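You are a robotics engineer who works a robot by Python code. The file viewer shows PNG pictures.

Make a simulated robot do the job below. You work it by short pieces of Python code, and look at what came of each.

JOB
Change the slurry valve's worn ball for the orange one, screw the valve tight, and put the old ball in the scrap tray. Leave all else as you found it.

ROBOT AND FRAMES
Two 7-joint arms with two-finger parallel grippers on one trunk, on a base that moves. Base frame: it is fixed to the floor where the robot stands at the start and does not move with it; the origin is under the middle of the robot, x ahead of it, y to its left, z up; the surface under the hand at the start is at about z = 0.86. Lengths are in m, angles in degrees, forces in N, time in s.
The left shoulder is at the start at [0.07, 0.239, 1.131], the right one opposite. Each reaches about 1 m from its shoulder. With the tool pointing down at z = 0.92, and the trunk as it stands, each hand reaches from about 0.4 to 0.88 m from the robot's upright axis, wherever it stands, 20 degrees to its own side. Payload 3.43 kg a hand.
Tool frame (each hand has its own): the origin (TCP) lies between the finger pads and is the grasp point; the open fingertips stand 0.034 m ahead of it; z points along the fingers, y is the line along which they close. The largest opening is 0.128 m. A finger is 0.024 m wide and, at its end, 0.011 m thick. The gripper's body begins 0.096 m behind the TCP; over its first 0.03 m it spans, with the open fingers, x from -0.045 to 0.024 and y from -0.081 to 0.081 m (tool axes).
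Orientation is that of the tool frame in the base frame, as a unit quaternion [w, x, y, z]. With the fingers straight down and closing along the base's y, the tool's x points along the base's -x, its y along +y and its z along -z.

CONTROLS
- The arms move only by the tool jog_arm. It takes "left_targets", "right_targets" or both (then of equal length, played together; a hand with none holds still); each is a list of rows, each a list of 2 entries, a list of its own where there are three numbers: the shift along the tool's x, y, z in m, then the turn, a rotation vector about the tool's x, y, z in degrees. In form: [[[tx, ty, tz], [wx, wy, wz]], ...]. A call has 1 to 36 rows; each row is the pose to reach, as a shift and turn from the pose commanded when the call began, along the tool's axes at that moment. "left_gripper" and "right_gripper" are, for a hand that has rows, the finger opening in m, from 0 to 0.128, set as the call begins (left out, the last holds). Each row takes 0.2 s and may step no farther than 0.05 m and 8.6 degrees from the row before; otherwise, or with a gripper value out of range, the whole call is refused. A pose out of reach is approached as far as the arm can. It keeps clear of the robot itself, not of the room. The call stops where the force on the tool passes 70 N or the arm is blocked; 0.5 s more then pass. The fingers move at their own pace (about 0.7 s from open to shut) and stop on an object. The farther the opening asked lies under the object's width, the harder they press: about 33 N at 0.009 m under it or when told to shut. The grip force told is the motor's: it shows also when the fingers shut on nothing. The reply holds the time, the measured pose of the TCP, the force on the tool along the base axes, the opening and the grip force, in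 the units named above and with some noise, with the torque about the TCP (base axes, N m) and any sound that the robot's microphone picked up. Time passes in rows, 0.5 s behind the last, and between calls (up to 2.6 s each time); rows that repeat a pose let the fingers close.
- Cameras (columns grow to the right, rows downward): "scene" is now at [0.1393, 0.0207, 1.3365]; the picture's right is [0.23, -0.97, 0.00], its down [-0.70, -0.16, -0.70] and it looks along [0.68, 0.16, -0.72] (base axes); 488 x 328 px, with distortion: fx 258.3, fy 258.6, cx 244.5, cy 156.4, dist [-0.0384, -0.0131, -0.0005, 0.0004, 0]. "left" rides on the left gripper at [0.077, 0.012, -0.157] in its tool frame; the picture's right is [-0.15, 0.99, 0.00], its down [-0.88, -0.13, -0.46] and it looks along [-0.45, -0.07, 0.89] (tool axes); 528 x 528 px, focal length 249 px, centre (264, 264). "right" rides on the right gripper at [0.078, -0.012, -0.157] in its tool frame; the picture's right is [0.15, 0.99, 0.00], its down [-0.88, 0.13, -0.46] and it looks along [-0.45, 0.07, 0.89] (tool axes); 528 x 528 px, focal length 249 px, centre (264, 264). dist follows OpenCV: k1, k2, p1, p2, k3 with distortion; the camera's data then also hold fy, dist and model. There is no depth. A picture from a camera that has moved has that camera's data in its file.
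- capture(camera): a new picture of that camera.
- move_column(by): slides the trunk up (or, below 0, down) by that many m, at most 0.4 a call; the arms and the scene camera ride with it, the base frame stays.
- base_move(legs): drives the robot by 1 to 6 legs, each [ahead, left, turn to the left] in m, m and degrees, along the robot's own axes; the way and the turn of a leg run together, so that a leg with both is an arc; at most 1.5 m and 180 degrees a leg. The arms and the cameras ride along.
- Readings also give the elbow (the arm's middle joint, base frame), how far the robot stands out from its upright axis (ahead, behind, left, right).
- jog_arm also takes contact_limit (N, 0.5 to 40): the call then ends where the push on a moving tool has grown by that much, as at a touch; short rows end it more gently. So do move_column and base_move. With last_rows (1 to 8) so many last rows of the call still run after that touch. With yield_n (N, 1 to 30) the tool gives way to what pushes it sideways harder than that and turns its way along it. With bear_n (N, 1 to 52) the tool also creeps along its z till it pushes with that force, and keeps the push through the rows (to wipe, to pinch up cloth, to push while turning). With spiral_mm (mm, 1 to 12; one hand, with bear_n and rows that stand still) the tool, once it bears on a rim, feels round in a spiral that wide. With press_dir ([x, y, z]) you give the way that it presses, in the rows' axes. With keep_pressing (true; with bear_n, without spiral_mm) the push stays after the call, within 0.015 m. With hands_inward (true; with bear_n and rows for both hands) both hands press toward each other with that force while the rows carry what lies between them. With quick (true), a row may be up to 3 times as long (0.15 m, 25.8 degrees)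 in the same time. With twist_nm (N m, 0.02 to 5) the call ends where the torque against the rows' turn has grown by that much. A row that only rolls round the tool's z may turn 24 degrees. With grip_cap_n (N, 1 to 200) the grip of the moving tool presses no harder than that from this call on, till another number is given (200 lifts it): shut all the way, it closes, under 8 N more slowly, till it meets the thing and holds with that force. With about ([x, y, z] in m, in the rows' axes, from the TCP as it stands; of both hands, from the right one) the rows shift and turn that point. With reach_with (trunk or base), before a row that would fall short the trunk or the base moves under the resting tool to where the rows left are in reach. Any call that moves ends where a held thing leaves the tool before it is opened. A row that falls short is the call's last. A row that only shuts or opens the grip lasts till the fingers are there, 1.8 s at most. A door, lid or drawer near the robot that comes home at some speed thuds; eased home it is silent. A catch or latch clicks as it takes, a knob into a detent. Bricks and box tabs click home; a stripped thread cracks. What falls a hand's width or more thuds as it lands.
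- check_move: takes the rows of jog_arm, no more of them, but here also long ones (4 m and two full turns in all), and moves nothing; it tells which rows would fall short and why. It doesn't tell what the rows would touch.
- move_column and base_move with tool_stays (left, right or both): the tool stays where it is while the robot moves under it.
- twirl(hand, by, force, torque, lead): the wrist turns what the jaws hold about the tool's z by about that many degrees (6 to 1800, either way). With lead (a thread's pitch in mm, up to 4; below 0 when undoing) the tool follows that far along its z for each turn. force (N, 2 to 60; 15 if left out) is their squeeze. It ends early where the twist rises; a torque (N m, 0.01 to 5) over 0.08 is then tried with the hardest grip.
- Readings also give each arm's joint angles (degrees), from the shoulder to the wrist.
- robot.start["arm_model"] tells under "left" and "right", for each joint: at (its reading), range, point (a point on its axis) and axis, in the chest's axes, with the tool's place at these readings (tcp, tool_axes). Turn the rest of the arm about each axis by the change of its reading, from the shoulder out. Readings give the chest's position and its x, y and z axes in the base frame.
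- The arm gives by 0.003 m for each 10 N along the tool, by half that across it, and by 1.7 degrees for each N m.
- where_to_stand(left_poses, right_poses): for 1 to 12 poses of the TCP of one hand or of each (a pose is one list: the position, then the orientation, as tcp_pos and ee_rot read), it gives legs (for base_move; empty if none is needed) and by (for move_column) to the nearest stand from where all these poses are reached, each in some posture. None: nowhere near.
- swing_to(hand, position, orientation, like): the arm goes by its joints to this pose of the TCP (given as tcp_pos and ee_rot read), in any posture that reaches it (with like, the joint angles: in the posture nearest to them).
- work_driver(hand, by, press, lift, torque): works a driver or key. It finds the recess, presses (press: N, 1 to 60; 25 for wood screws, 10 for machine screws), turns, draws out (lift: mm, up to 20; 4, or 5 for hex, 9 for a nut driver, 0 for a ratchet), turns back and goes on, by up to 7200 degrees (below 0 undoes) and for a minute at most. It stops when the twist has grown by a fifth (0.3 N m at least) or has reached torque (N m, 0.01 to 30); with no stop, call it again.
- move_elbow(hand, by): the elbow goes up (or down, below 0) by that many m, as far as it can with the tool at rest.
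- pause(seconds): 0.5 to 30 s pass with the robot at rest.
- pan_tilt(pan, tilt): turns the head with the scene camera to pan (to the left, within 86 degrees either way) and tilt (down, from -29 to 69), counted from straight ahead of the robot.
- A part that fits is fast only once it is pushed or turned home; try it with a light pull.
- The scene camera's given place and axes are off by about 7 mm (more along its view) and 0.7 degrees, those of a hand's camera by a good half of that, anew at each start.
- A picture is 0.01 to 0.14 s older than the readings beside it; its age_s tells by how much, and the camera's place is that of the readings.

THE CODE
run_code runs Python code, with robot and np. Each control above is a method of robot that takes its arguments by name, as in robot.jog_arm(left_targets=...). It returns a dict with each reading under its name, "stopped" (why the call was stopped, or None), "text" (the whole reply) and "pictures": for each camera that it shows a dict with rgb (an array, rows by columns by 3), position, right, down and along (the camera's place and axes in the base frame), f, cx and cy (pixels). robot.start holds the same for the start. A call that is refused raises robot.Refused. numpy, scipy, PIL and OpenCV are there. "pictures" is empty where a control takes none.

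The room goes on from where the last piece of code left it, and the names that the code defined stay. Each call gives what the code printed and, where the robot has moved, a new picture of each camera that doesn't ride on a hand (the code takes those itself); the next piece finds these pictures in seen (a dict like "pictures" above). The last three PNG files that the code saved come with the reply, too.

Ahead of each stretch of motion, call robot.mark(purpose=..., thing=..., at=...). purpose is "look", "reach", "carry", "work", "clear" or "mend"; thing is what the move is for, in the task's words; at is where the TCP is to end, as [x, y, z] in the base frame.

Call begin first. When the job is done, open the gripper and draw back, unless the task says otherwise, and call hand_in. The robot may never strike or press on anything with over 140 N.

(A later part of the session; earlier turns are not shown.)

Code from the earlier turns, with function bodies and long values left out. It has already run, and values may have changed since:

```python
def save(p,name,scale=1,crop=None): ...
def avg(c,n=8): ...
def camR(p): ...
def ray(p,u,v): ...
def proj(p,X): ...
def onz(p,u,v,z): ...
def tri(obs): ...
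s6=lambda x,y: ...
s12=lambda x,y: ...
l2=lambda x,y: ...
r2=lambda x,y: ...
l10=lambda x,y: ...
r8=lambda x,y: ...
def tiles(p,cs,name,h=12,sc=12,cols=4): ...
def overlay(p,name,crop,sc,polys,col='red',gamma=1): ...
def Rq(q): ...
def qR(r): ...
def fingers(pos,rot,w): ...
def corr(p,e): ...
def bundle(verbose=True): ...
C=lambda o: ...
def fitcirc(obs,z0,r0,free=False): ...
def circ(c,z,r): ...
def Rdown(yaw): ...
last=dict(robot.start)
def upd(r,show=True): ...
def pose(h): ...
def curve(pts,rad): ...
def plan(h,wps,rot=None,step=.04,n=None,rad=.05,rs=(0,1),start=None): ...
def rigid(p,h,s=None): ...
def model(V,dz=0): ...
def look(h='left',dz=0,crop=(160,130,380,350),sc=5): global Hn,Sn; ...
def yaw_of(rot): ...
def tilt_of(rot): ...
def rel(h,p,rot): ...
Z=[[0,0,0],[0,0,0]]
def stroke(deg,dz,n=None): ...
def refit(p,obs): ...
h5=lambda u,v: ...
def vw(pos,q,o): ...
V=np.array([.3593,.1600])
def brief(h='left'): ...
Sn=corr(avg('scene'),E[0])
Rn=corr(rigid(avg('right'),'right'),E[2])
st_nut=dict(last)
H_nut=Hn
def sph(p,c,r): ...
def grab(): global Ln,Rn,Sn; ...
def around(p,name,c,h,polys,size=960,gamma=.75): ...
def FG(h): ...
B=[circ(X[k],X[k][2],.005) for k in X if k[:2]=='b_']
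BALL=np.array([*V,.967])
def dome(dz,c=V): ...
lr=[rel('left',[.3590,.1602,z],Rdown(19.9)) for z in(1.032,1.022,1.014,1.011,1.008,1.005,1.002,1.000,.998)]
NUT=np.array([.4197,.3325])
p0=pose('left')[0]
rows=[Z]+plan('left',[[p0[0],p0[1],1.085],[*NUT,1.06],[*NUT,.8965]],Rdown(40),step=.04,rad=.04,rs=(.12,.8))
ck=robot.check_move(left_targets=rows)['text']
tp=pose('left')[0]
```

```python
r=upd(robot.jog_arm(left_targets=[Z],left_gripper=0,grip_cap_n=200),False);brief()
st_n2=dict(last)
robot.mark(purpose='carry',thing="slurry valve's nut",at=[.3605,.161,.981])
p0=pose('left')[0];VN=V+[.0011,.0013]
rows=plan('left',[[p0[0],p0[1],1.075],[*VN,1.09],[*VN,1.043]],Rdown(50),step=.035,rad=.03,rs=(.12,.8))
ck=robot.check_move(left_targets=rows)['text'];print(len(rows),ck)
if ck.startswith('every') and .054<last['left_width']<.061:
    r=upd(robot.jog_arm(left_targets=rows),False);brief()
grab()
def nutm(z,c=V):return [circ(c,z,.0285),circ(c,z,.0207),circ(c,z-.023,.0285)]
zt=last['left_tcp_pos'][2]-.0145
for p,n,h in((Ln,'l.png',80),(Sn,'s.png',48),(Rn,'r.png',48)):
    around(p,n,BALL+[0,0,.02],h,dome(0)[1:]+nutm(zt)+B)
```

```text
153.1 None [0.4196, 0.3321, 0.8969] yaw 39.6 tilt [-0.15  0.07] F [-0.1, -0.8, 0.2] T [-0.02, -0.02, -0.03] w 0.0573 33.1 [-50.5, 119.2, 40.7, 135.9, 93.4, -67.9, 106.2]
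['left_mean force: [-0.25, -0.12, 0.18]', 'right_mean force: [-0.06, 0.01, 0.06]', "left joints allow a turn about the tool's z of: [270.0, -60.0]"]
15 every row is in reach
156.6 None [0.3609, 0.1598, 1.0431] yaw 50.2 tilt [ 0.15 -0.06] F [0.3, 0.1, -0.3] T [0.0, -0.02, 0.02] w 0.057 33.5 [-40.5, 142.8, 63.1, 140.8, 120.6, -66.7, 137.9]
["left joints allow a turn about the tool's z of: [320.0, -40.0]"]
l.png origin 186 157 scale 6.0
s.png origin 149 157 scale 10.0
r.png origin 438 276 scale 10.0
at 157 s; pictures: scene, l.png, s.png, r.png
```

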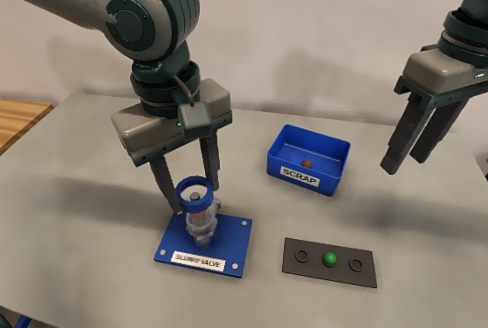

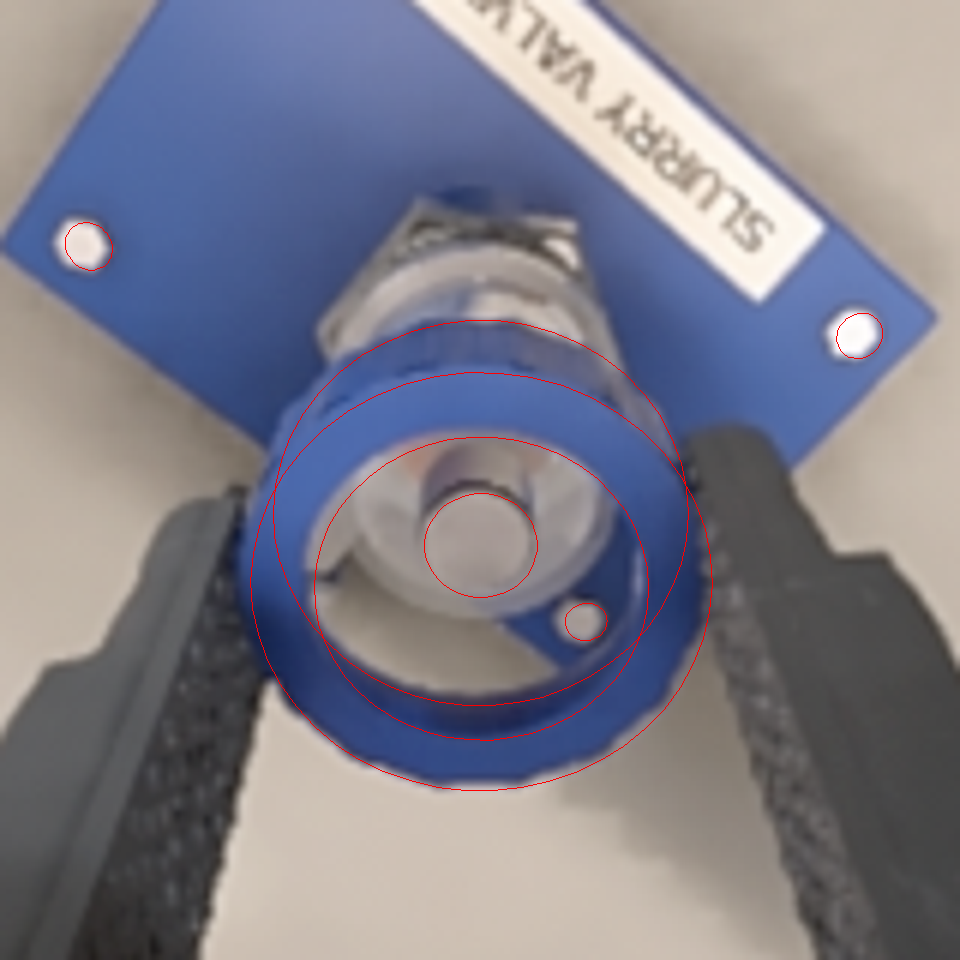

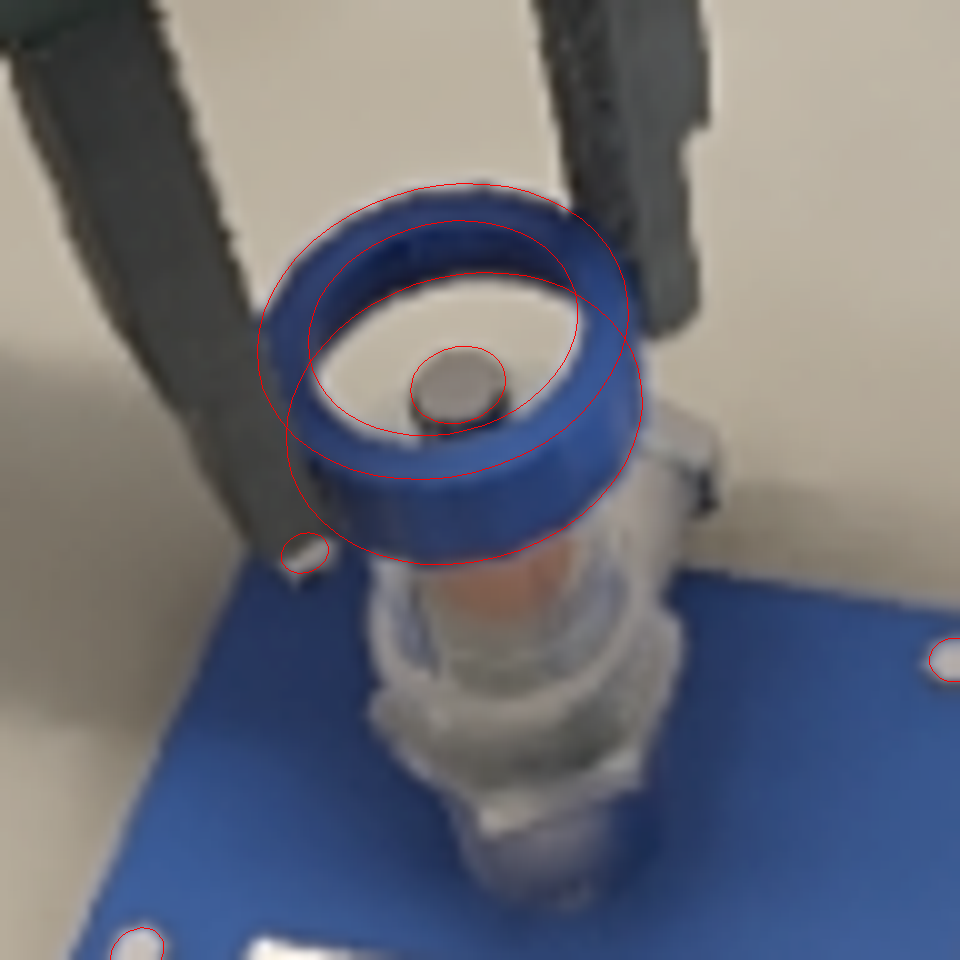

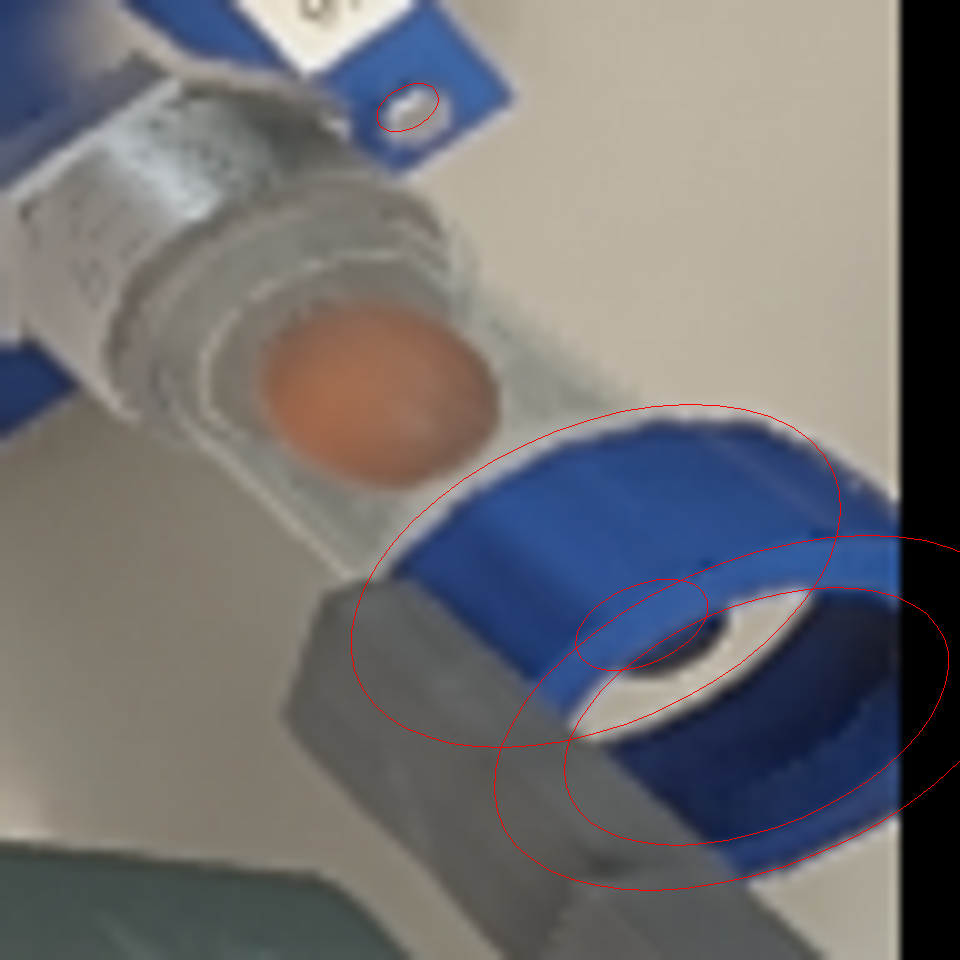

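```python
lr=[rel('left',[.3601,.1603,z],Rdown(50)) for z in(1.034,1.024,1.014,1.004,.994,.988,.985,.983,.981,.979,.977)]
r=upd(robot.jog_arm(left_targets=lr,contact_limit=4),False);brief()
grab()
zt=last['left_tcp_pos'][2]-.0145
for p,n,h in((Ln,'l.png',80),(Sn,'s.png',48),(Rn,'r.png',48)):
    around(p,n,BALL,h,dome(0)[1:]+nutm(zt)[::2]+B)
```

```text
160.0 stopped in row 10 (left hand): the force on the tool changed by as much as was asked; the commanded pose now lies on the row's line, as far along as the tool got [0.3593, 0.1619, 0.9838] yaw 50.2 tilt [0. 0.] F [-0.1, 1.0, -0.7] T [-0.01, 0.08, -0.01] w 0.057 33.4 [-46.0, 145.3, 57.9, 144.4, 109.4, -60.5, 144.4]
["left joints allow a turn about the tool's z of: [320.0, -30.0]", "stopped in row 10 (left hand): the force on the tool changed by as much as was asked; the commanded pose now lies on the row's line, as far along as the tool got"]
l.png origin 183 175 scale 6.0
s.png origin 151 163 scale 10.0
r.png origin 426 266 scale 10.0
at 160 s; pictures: scene, l.png, s.png, r.png
```

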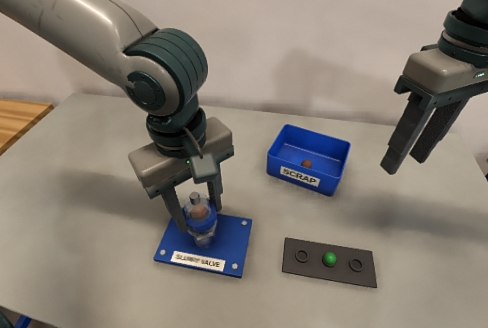

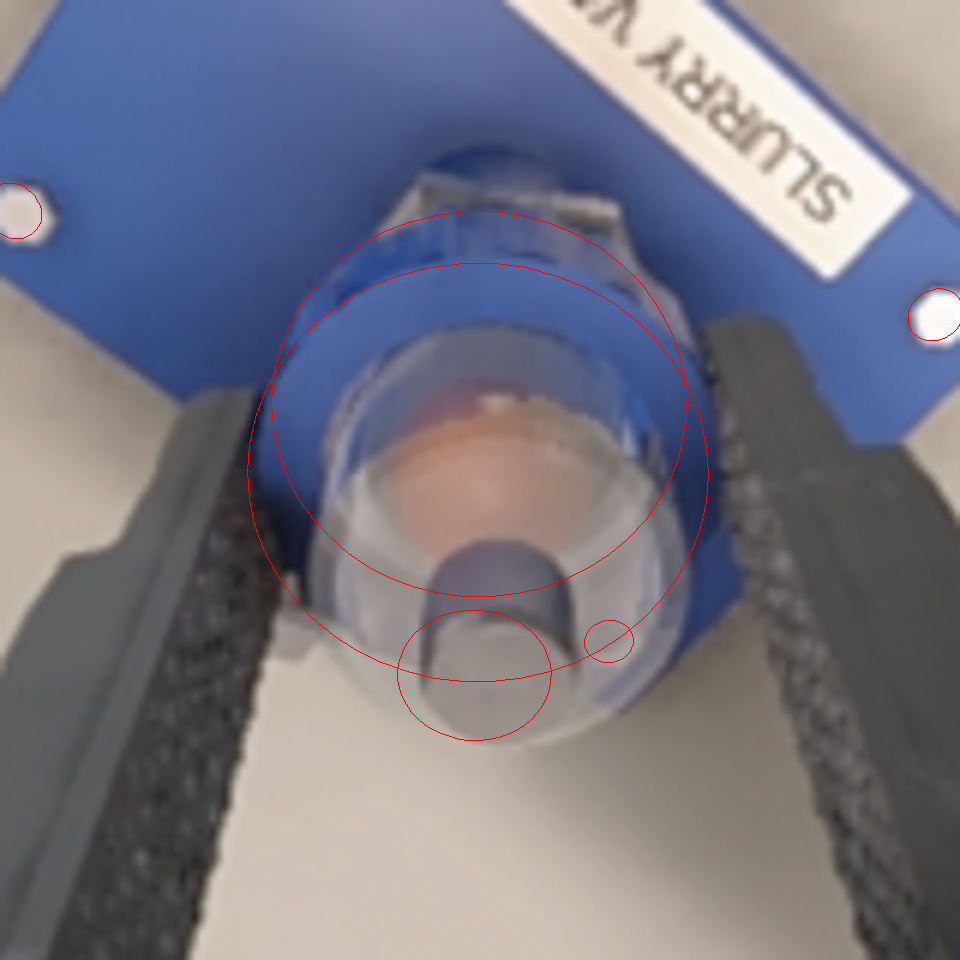

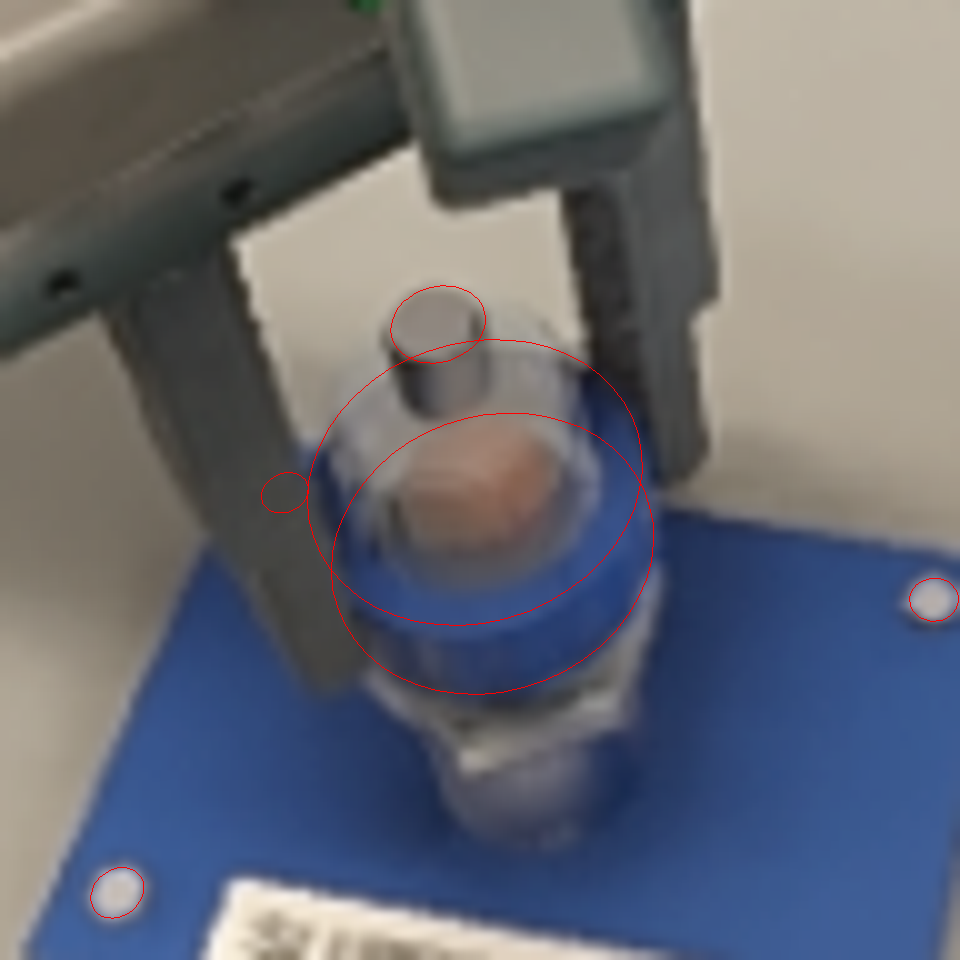

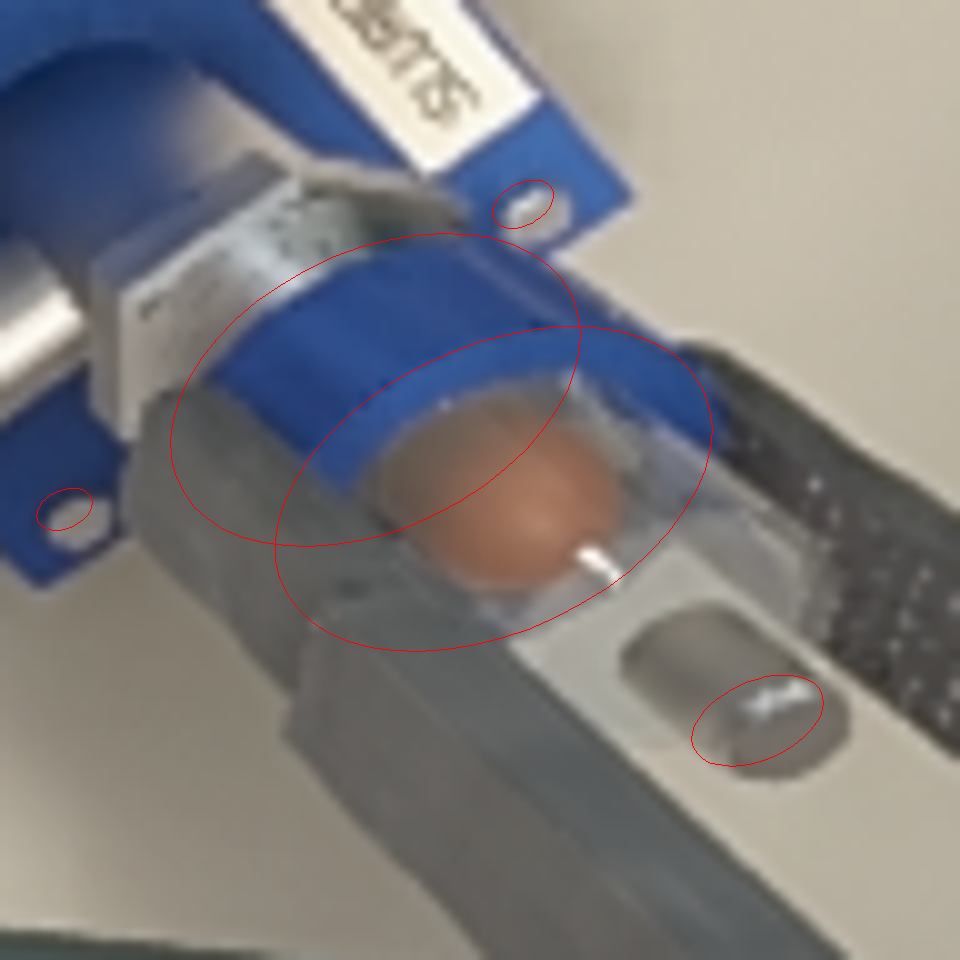

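```python
robot.mark(purpose='work',thing="slurry valve's nut",at=[float(V[0]),float(V[1]),.974])
r=upd(robot.jog_arm(left_targets=stroke(294,.0024,14),about=[.0012,0,0],bear_n=4,twist_nm=.5),False);brief()
def chk(zt):
    grab()
    for p,n,h in((Ln,'l.png',80),(Sn,'s.png',40),(Rn,'r.png',48)):
        around(p,n,BALL,h,dome(0)[1:]+nutm(zt)[::2]+B,size=800)
chk(.965)
```

```text
163.1 None [0.3592, 0.1608, 0.9822] yaw -156.6 tilt [0. 0.] F [-4.0, 0.4, 2.0] T [-0.05, -0.06, 0.06] w 0.057 32.6 [-56.7, 141.5, 70.4, 144.5, 107.3, -71.0, -58.0]
['left hand out of reach, approached as far as the arm can: row 10 (row 10: joint 4 at its end (1 is at the shoulder); short by 0.0 m and 3.0 degrees)', "left joints allow a turn about the tool's z of: [110.0, -140.0]"]
l.png origin 186 177 scale 5.0
s.png origin 159 171 scale 10.0
r.png origin 426 267 scale 8.333333333333334
at 163 s; pictures: scene, l.png, s.png, r.png
```

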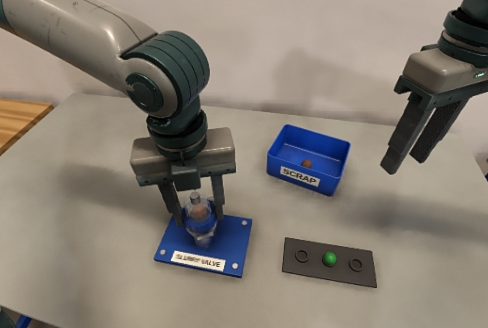

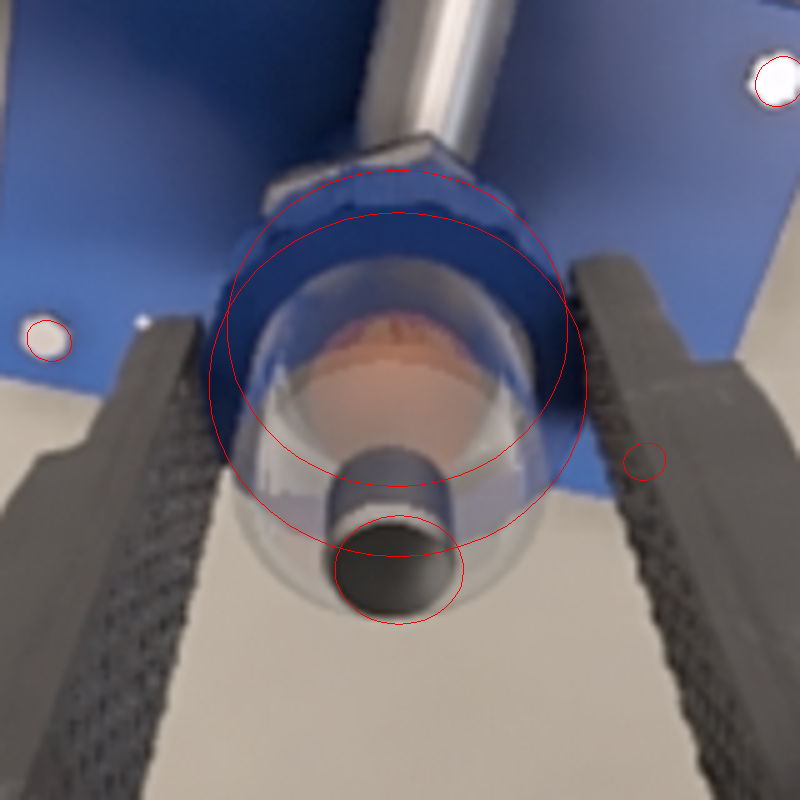

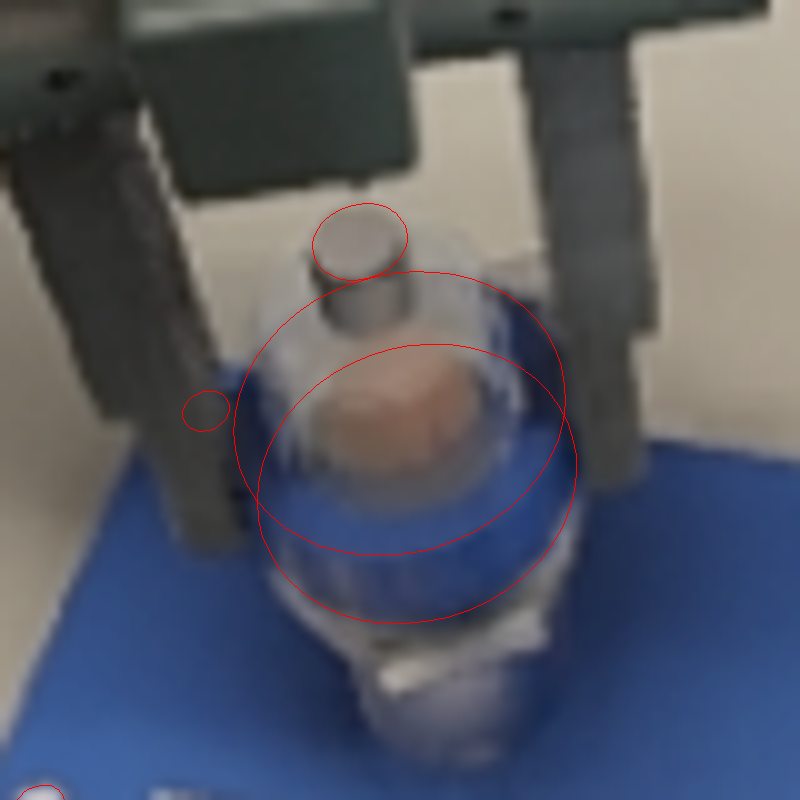

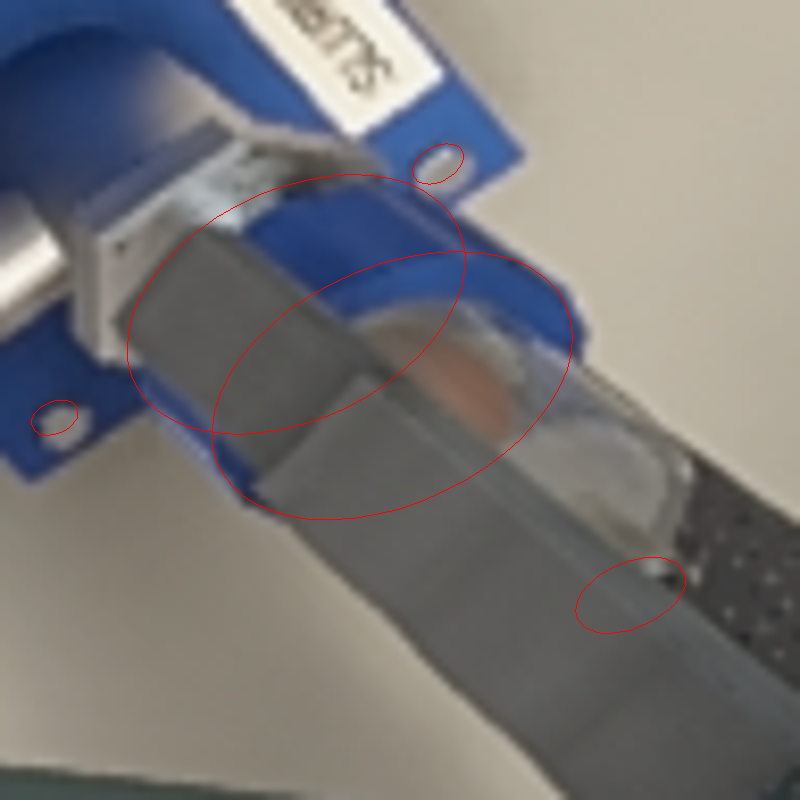

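```python
r=upd(robot.jog_arm(left_targets=stroke(84,.0007,5),twist_nm=.5),False);brief()
def unwrap(y): return y-360 if y>90 else y
def rollback(z,to=50):
    y0=unwrap(yaw_of(pose('left')[1]));p=[.3594,.1604,z]
    n=int(np.ceil((to-y0-6)/23))
    rows=[Z,rel('left',p,Rdown(y0+6))]+[rel('left',p,Rdown(y)) for y in np.linspace(y0+6,to,n+1)[1:]]
    r=upd(robot.jog_arm(left_targets=rows,left_gripper=.072),False);brief();return r
def ok(r): return not r['stopped'] and 'out of reach' not in r['text']
if ok(r):
    r=rollback(.979)
    if ok(r):
        r=upd(robot.jog_arm(left_targets=[Z]+stroke(290,.0024,15),left_gripper=0,twist_nm=.5),False);brief()
chk(.9625)
```

```text
164.6 None [0.3589, 0.161, 0.9822] yaw 119.3 tilt [-0.3   0.17] F [-2.1, 3.6, 3.1] T [-0.06, -0.04, 0.06] w 0.057 33.1 [-56.2, 141.7, 69.5, 144.4, 107.4, -70.6, -142.5]
["left joints allow a turn about the tool's z of: [0.0, 0.0]"]
166.5 None [0.3622, 0.1568, 0.9774] yaw 140.0 tilt [-0.36  0.01] F [0.3, 0.9, 1.0] T [-0.01, 0.02, -0.01] w 0.0719 0.1 [-55.1, 142.6, 67.1, 144.0, 107.0, -68.5, -122.2]
['left hand out of reach, approached as far as the arm can: row 3 (row 3: joint 4 at its end (1 is at the shoulder); short by 0.003 m and 7.0 degrees)', "left joints allow a turn about the tool's z of: [50.0, -290.0]"]
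l.png origin 185 185 scale 5.0
s.png origin 159 172 scale 10.0
r.png origin 426 267 scale 8.333333333333334
at 167 s; pictures: scene, l.png, s.png, r.png
```

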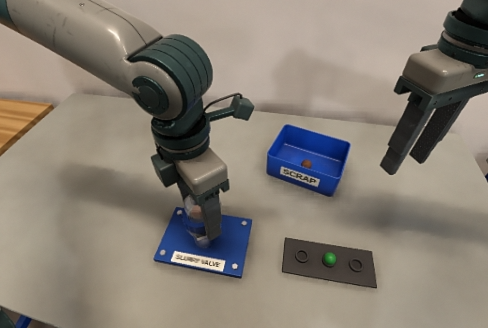

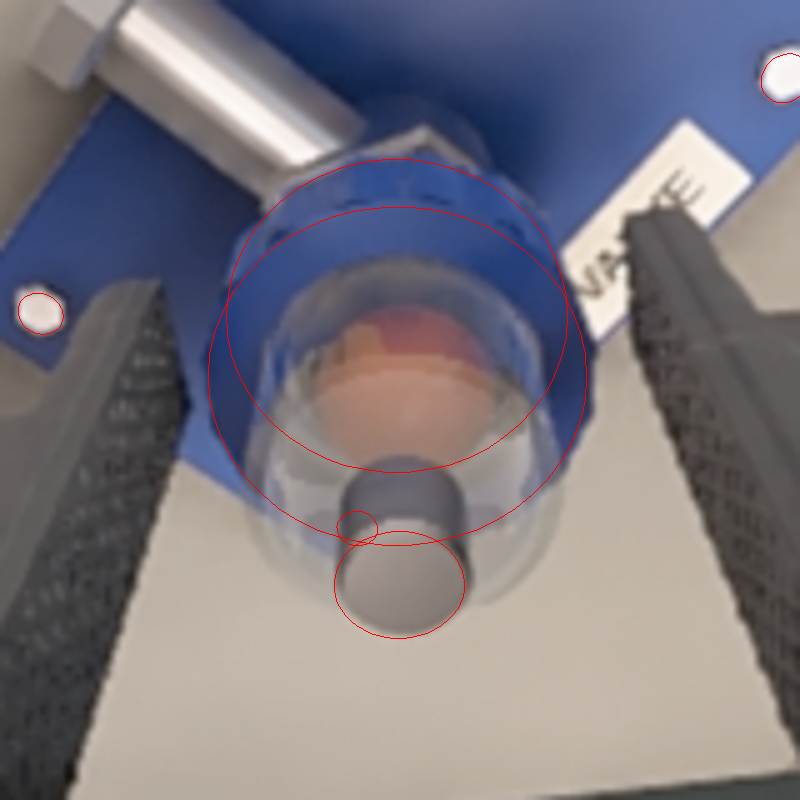

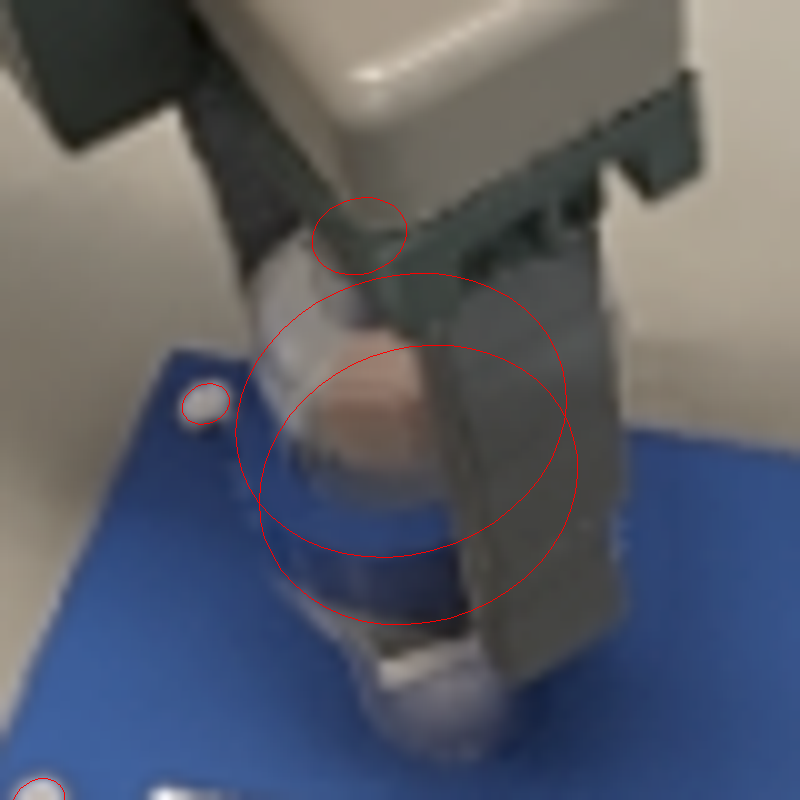

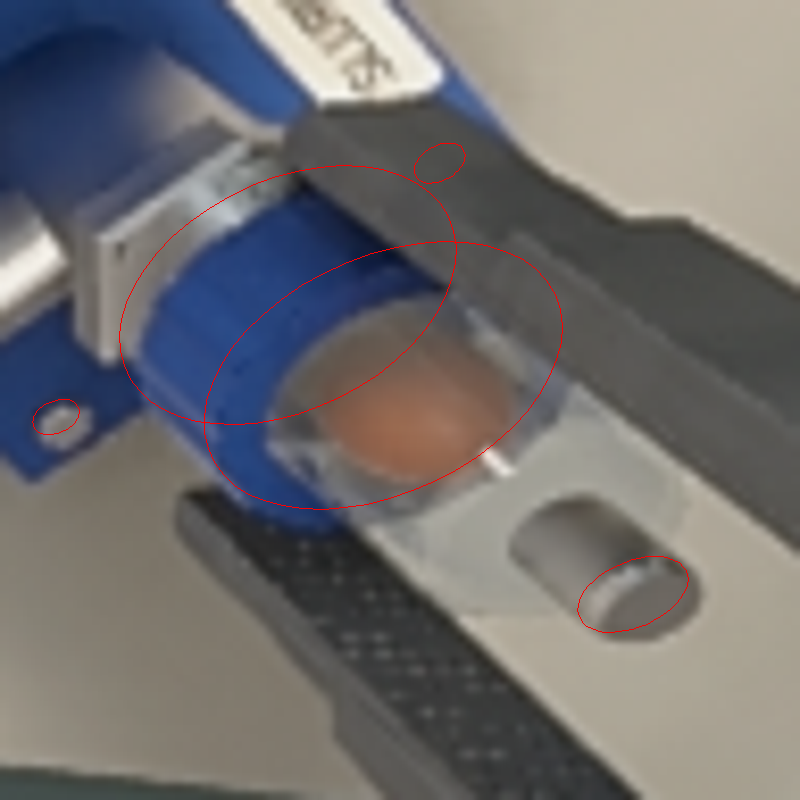

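```python
robot.mark(purpose='mend',thing="slurry valve's nut",at=[float(a) for a in pose('left')[0]])
r=upd(robot.base_move(legs=[[-.06,0,0]],tool_stays='left',contact_limit=12));brief()
chk(.9645)
```

```text
time_s: 168.5
left_tcp_pos: [0.3619, 0.1564, 0.9769]
left_ee_rot: [0.001, 0.939, -0.343, -0.005]
left_force: [-0.4, 0.4, 0.0]
left_ft_torque: [-0.02, -0.01, 0.03]
left_width: 0.0719
left_grip_force: 0.0
left_joint angles: [-57.1, 142.4, 65.8, 134.2, 107.5, -70.8, -132.1]
left_elbow: [0.3147, 0.4765, 1.3183]
right_tcp_pos: [0.3981, -0.1509, 1.0896]
right_ee_rot: [0.001, -0.3, 0.954, 0.0]
right_force: [-0.1, 0.1, 0.1]
right_ft_torque: [0.0, -0.01, 0.03]
right_width: 0.0502
right_grip_force: 0.1
right_joint angles: [110.1, 38.1, -81.6, 121.5, -65.8, 98.9, -128.5]
right_elbow: [0.3441, -0.4775, 1.2597]
trunk travel left (down, up): [-0.614, 0.326]
robot x, y, heading: [-0.0613, -0.0, -0.0]
stands out: [0.516, 0.299, 0.557, 0.551]
chest position: [-0.056, -0.0003, 1.1341]
chest axes: [[1.0, 0.0, -0.0041], [0.0, 1.0, 0.0], [0.0041, 0.0, 1.0]]
head pan, tilt: [13.1, 45.5]
168.5 None [0.3619, 0.1564, 0.9769] yaw 139.9 tilt [-0.58  0.09] F [-0.4, 0.4, 0.0] T [-0.02, -0.01, 0.03] w 0.0719 0.0 [-57.1, 142.4, 65.8, 134.2, 107.5, -70.8, -132.1]
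[]
l.png origin 184 186 scale 5.0
s.png origin 170 144 scale 10.0
r.png origin 386 290 scale 8.333333333333334
at 169 s; pictures: scene, l.png, s.png, r.png
```

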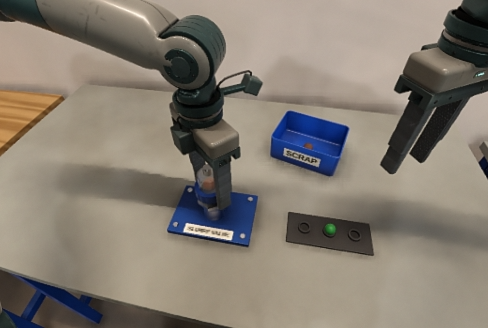

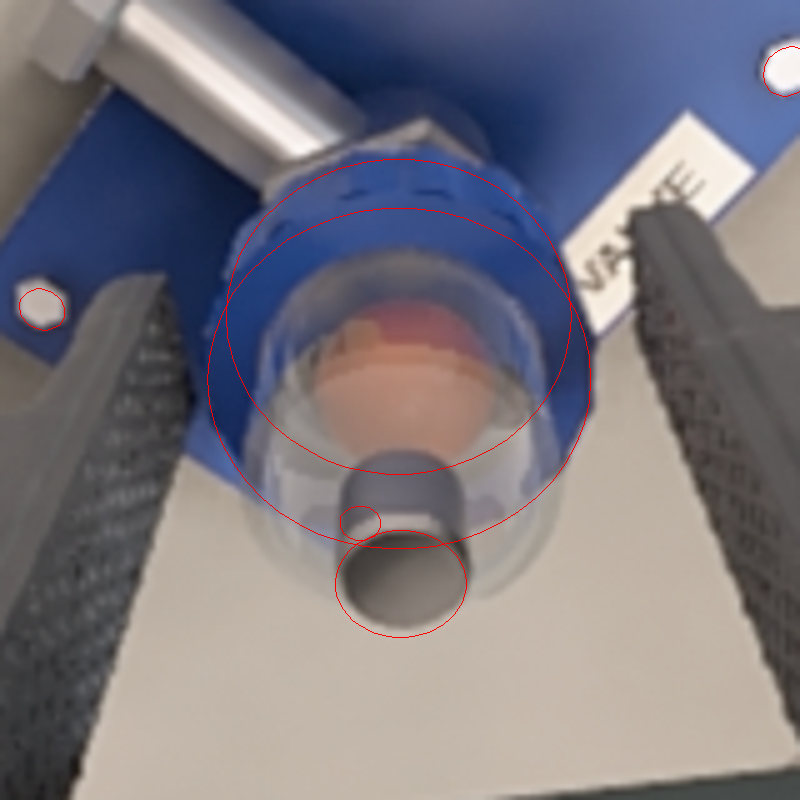

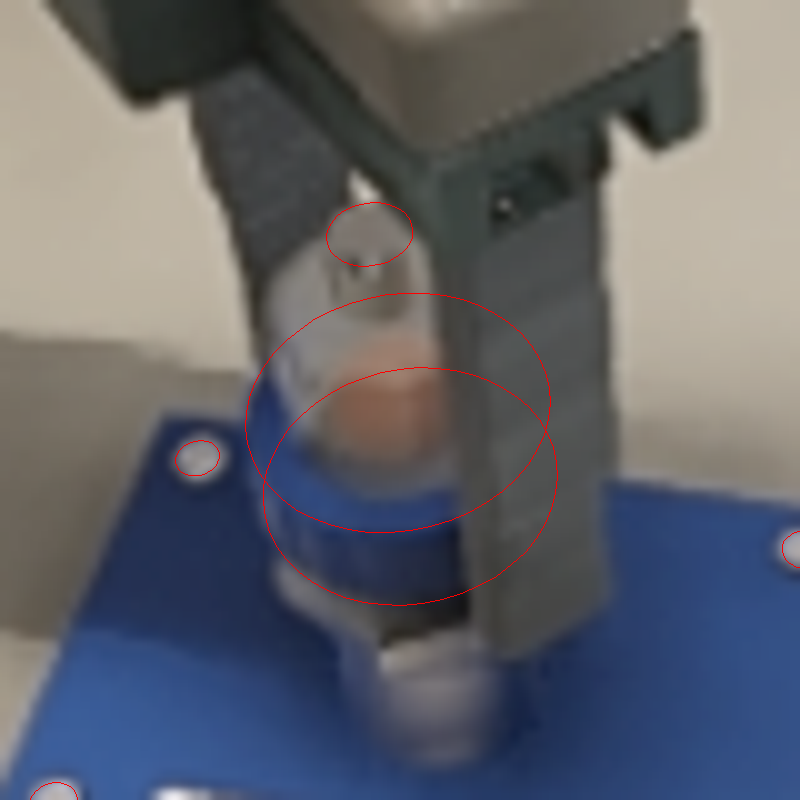

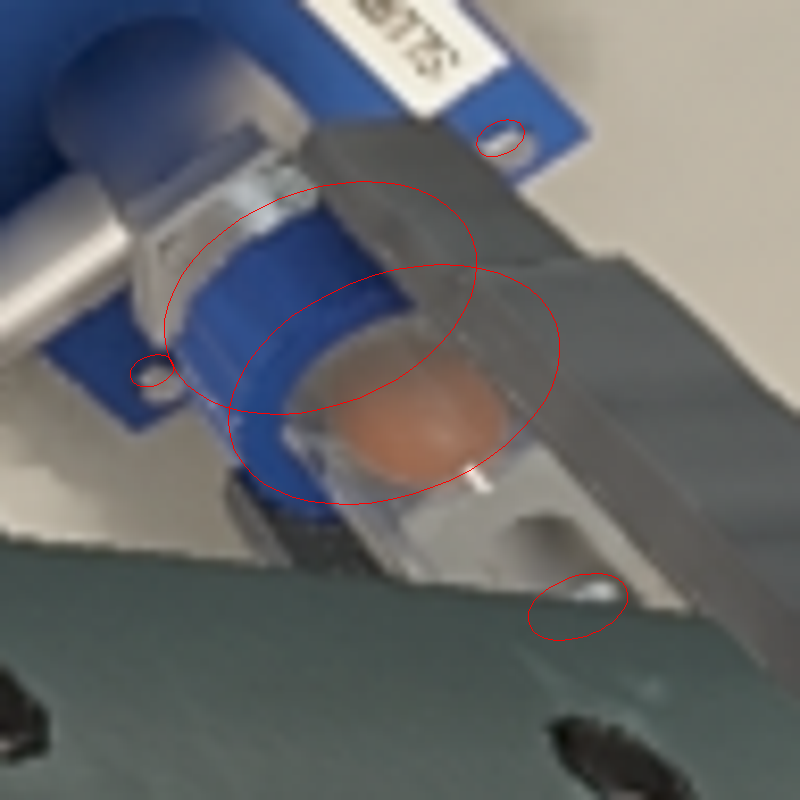

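```python
robot.mark(purpose='work',thing="slurry valve's nut",at=[float(V[0]),float(V[1]),.974])
def rollback(z,to=62):
    y0=unwrap(yaw_of(pose('left')[1]));p=[.3594,.1600,z]
    n=int(np.ceil((to-y0-6)/23))
    rows=([Z] if last['left_width']<.065 else [])+[rel('left',p,Rdown(y0+6))]+[rel('left',p,Rdown(y)) for y in np.linspace(y0+6,to,n+1)[1:]]
    r=upd(robot.jog_arm(left_targets=rows,left_gripper=.072),False);brief();return r
def centred(): return np.linalg.norm(pose('left')[0][:2]-V)<.0025
r=rollback(.979)
if ok(r) and centred():
    r=upd(robot.jog_arm(left_targets=[Z]+stroke(290,.0024,15),left_gripper=0,twist_nm=.5),False);brief()
chk(.9622)
```

```text
171.9 None [0.3592, 0.1609, 0.9799] yaw 61.8 tilt [-0.26 -0.02] F [-0.6, 0.0, -0.6] T [0.02, 0.01, 0.0] w 0.0719 0.1 [-47.9, 145.8, 54.6, 134.8, 110.4, -61.5, 146.6]
["left joints allow a turn about the tool's z of: [320.0, -20.0]"]
176.0 None [0.3578, 0.1602, 0.9778] yaw 132.0 tilt [-0.06  0.15] F [0.8, -1.9, 0.2] T [-0.01, -0.02, 0.04] w 0.0567 33.5 [-58.2, 141.4, 67.4, 135.0, 106.6, -72.1, -139.1]
["left joints allow a turn about the tool's z of: [30.0, -310.0]"]
l.png origin 183 179 scale 5.0
s.png origin 170 144 scale 10.0
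r.png origin 388 290 scale 8.333333333333334
at 176 s; pictures: scene, l.png, s.png, r.png
```

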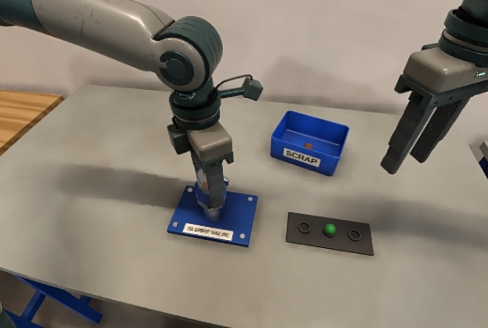

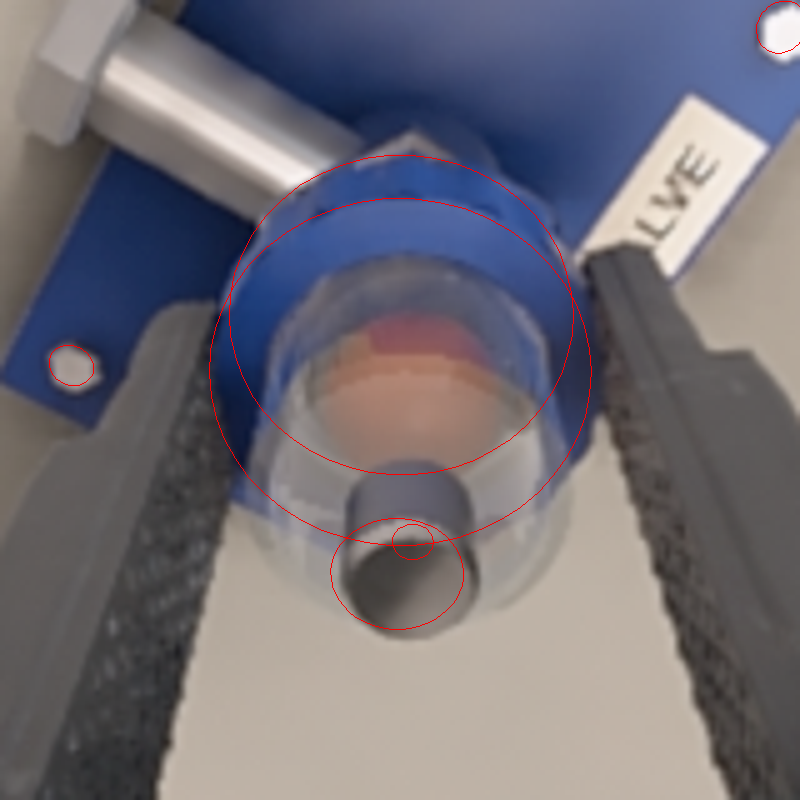

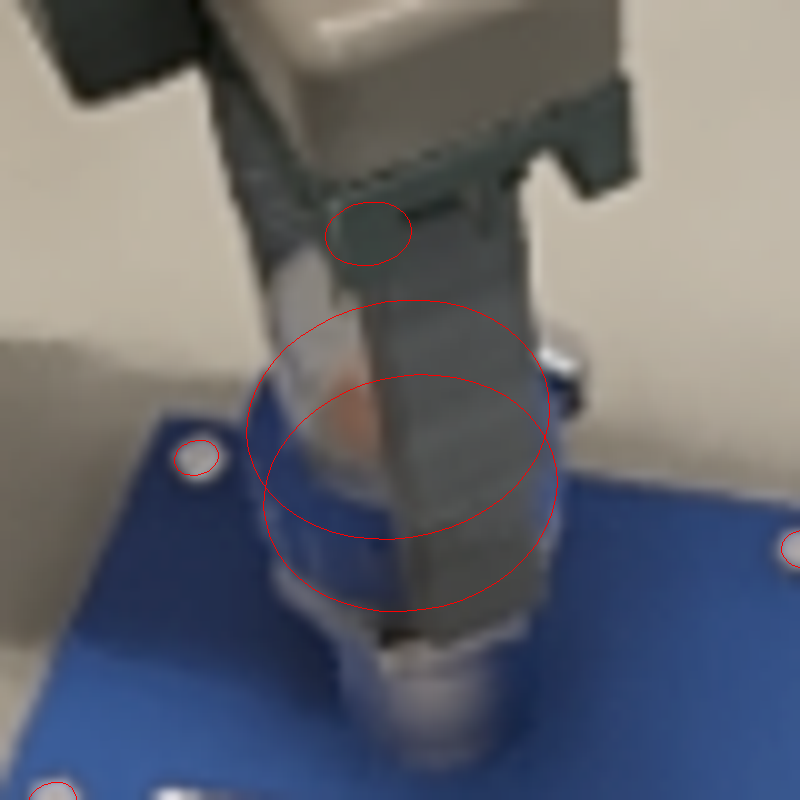

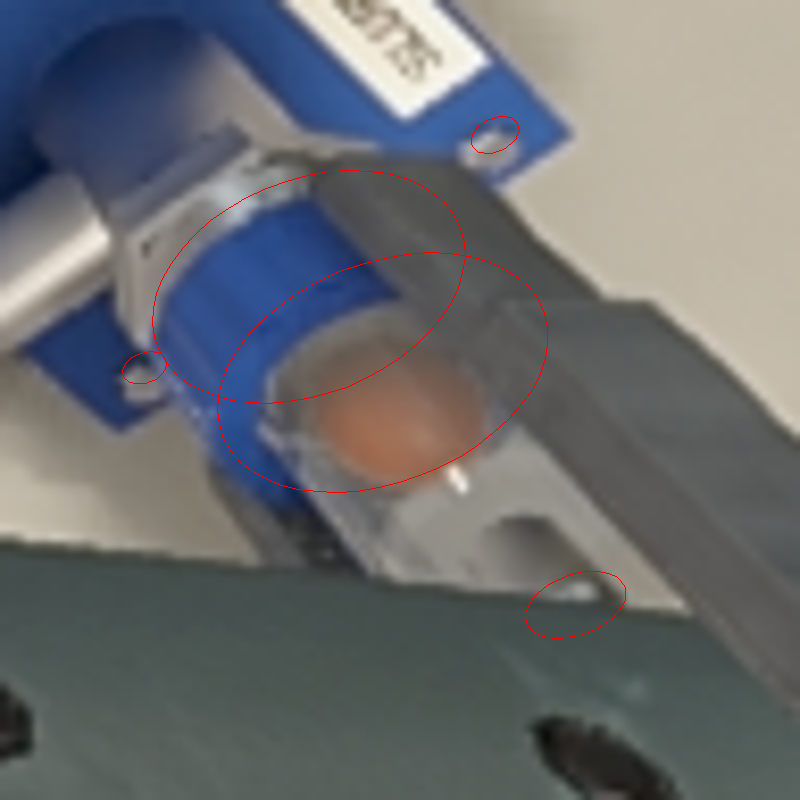

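```python
r=rollback(.976)
if ok(r) and centred():
    r=upd(robot.jog_arm(left_targets=[Z]+stroke(290,.0024,15),left_gripper=0,twist_nm=.5),False);brief()
    if ok(r):
        r=rollback(.9745)
        if ok(r) and centred():
            rows=[Z]+[[[0,0,a/360*.003],[0,0,float(a)]] for a in list(range(20,141,20))+list(range(150,291,10))]
            r=upd(robot.jog_arm(left_targets=rows,left_gripper=0,twist_nm=.7),False);brief()
chk(.958)
```

```text
179.8 None [0.3594, 0.1607, 0.975] yaw 62.3 tilt [ 0.22 -0.14] F [0.5, -0.5, 0.0] T [-0.02, 0.0, 0.0] w 0.0717 0.0 [-46.4, 146.9, 52.1, 135.1, 110.2, -58.9, 146.5]
["left joints allow a turn about the tool's z of: [320.0, -20.0]"]
183.9 None [0.3592, 0.1614, 0.9727] yaw 131.7 tilt [0.25 0.27] F [-5.0, -2.6, -0.5] T [0.29, -0.14, 0.0] w 0.0581 32.9 [-56.9, 142.1, 64.9, 135.1, 106.2, -70.2, -139.5]
["left joints allow a turn about the tool's z of: [30.0, -310.0]"]
188.1 None [0.3612, 0.1601, 0.9742] yaw 62.4 tilt [ 0.02 -0.26] F [0.5, 0.3, 0.3] T [0.04, -0.04, 0.01] w 0.0722 0.1 [-46.9, 147.0, 52.4, 134.7, 110.3, -59.0, 146.5]
["left joints allow a turn about the tool's z of: [320.0, -20.0]"]
193.2 stopped in row 21 (left hand): the torque grew by the amount asked; the commanded pose is now the measured one [0.3599, 0.1603, 0.9731] yaw 163.6 tilt [-0.13 -0.1 ] F [1.0, 0.4, 0.0] T [0.51, -0.23, -0.74] w 0.0568 29.0 [-57.2, 142.1, 65.1, 134.8, 106.3, -70.0, -108.0]
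["left joints allow a turn about the tool's z of: [60.0, -280.0]", 'stopped in row 21 (left hand): the torque grew by the amount asked; the commanded pose is now the measured one']
l.png origin 185 183 scale 5.0
s.png origin 170 144 scale 10.0
r.png origin 388 290 scale 8.333333333333334
at 193 s; pictures: scene, l.png, s.png, r.png
```

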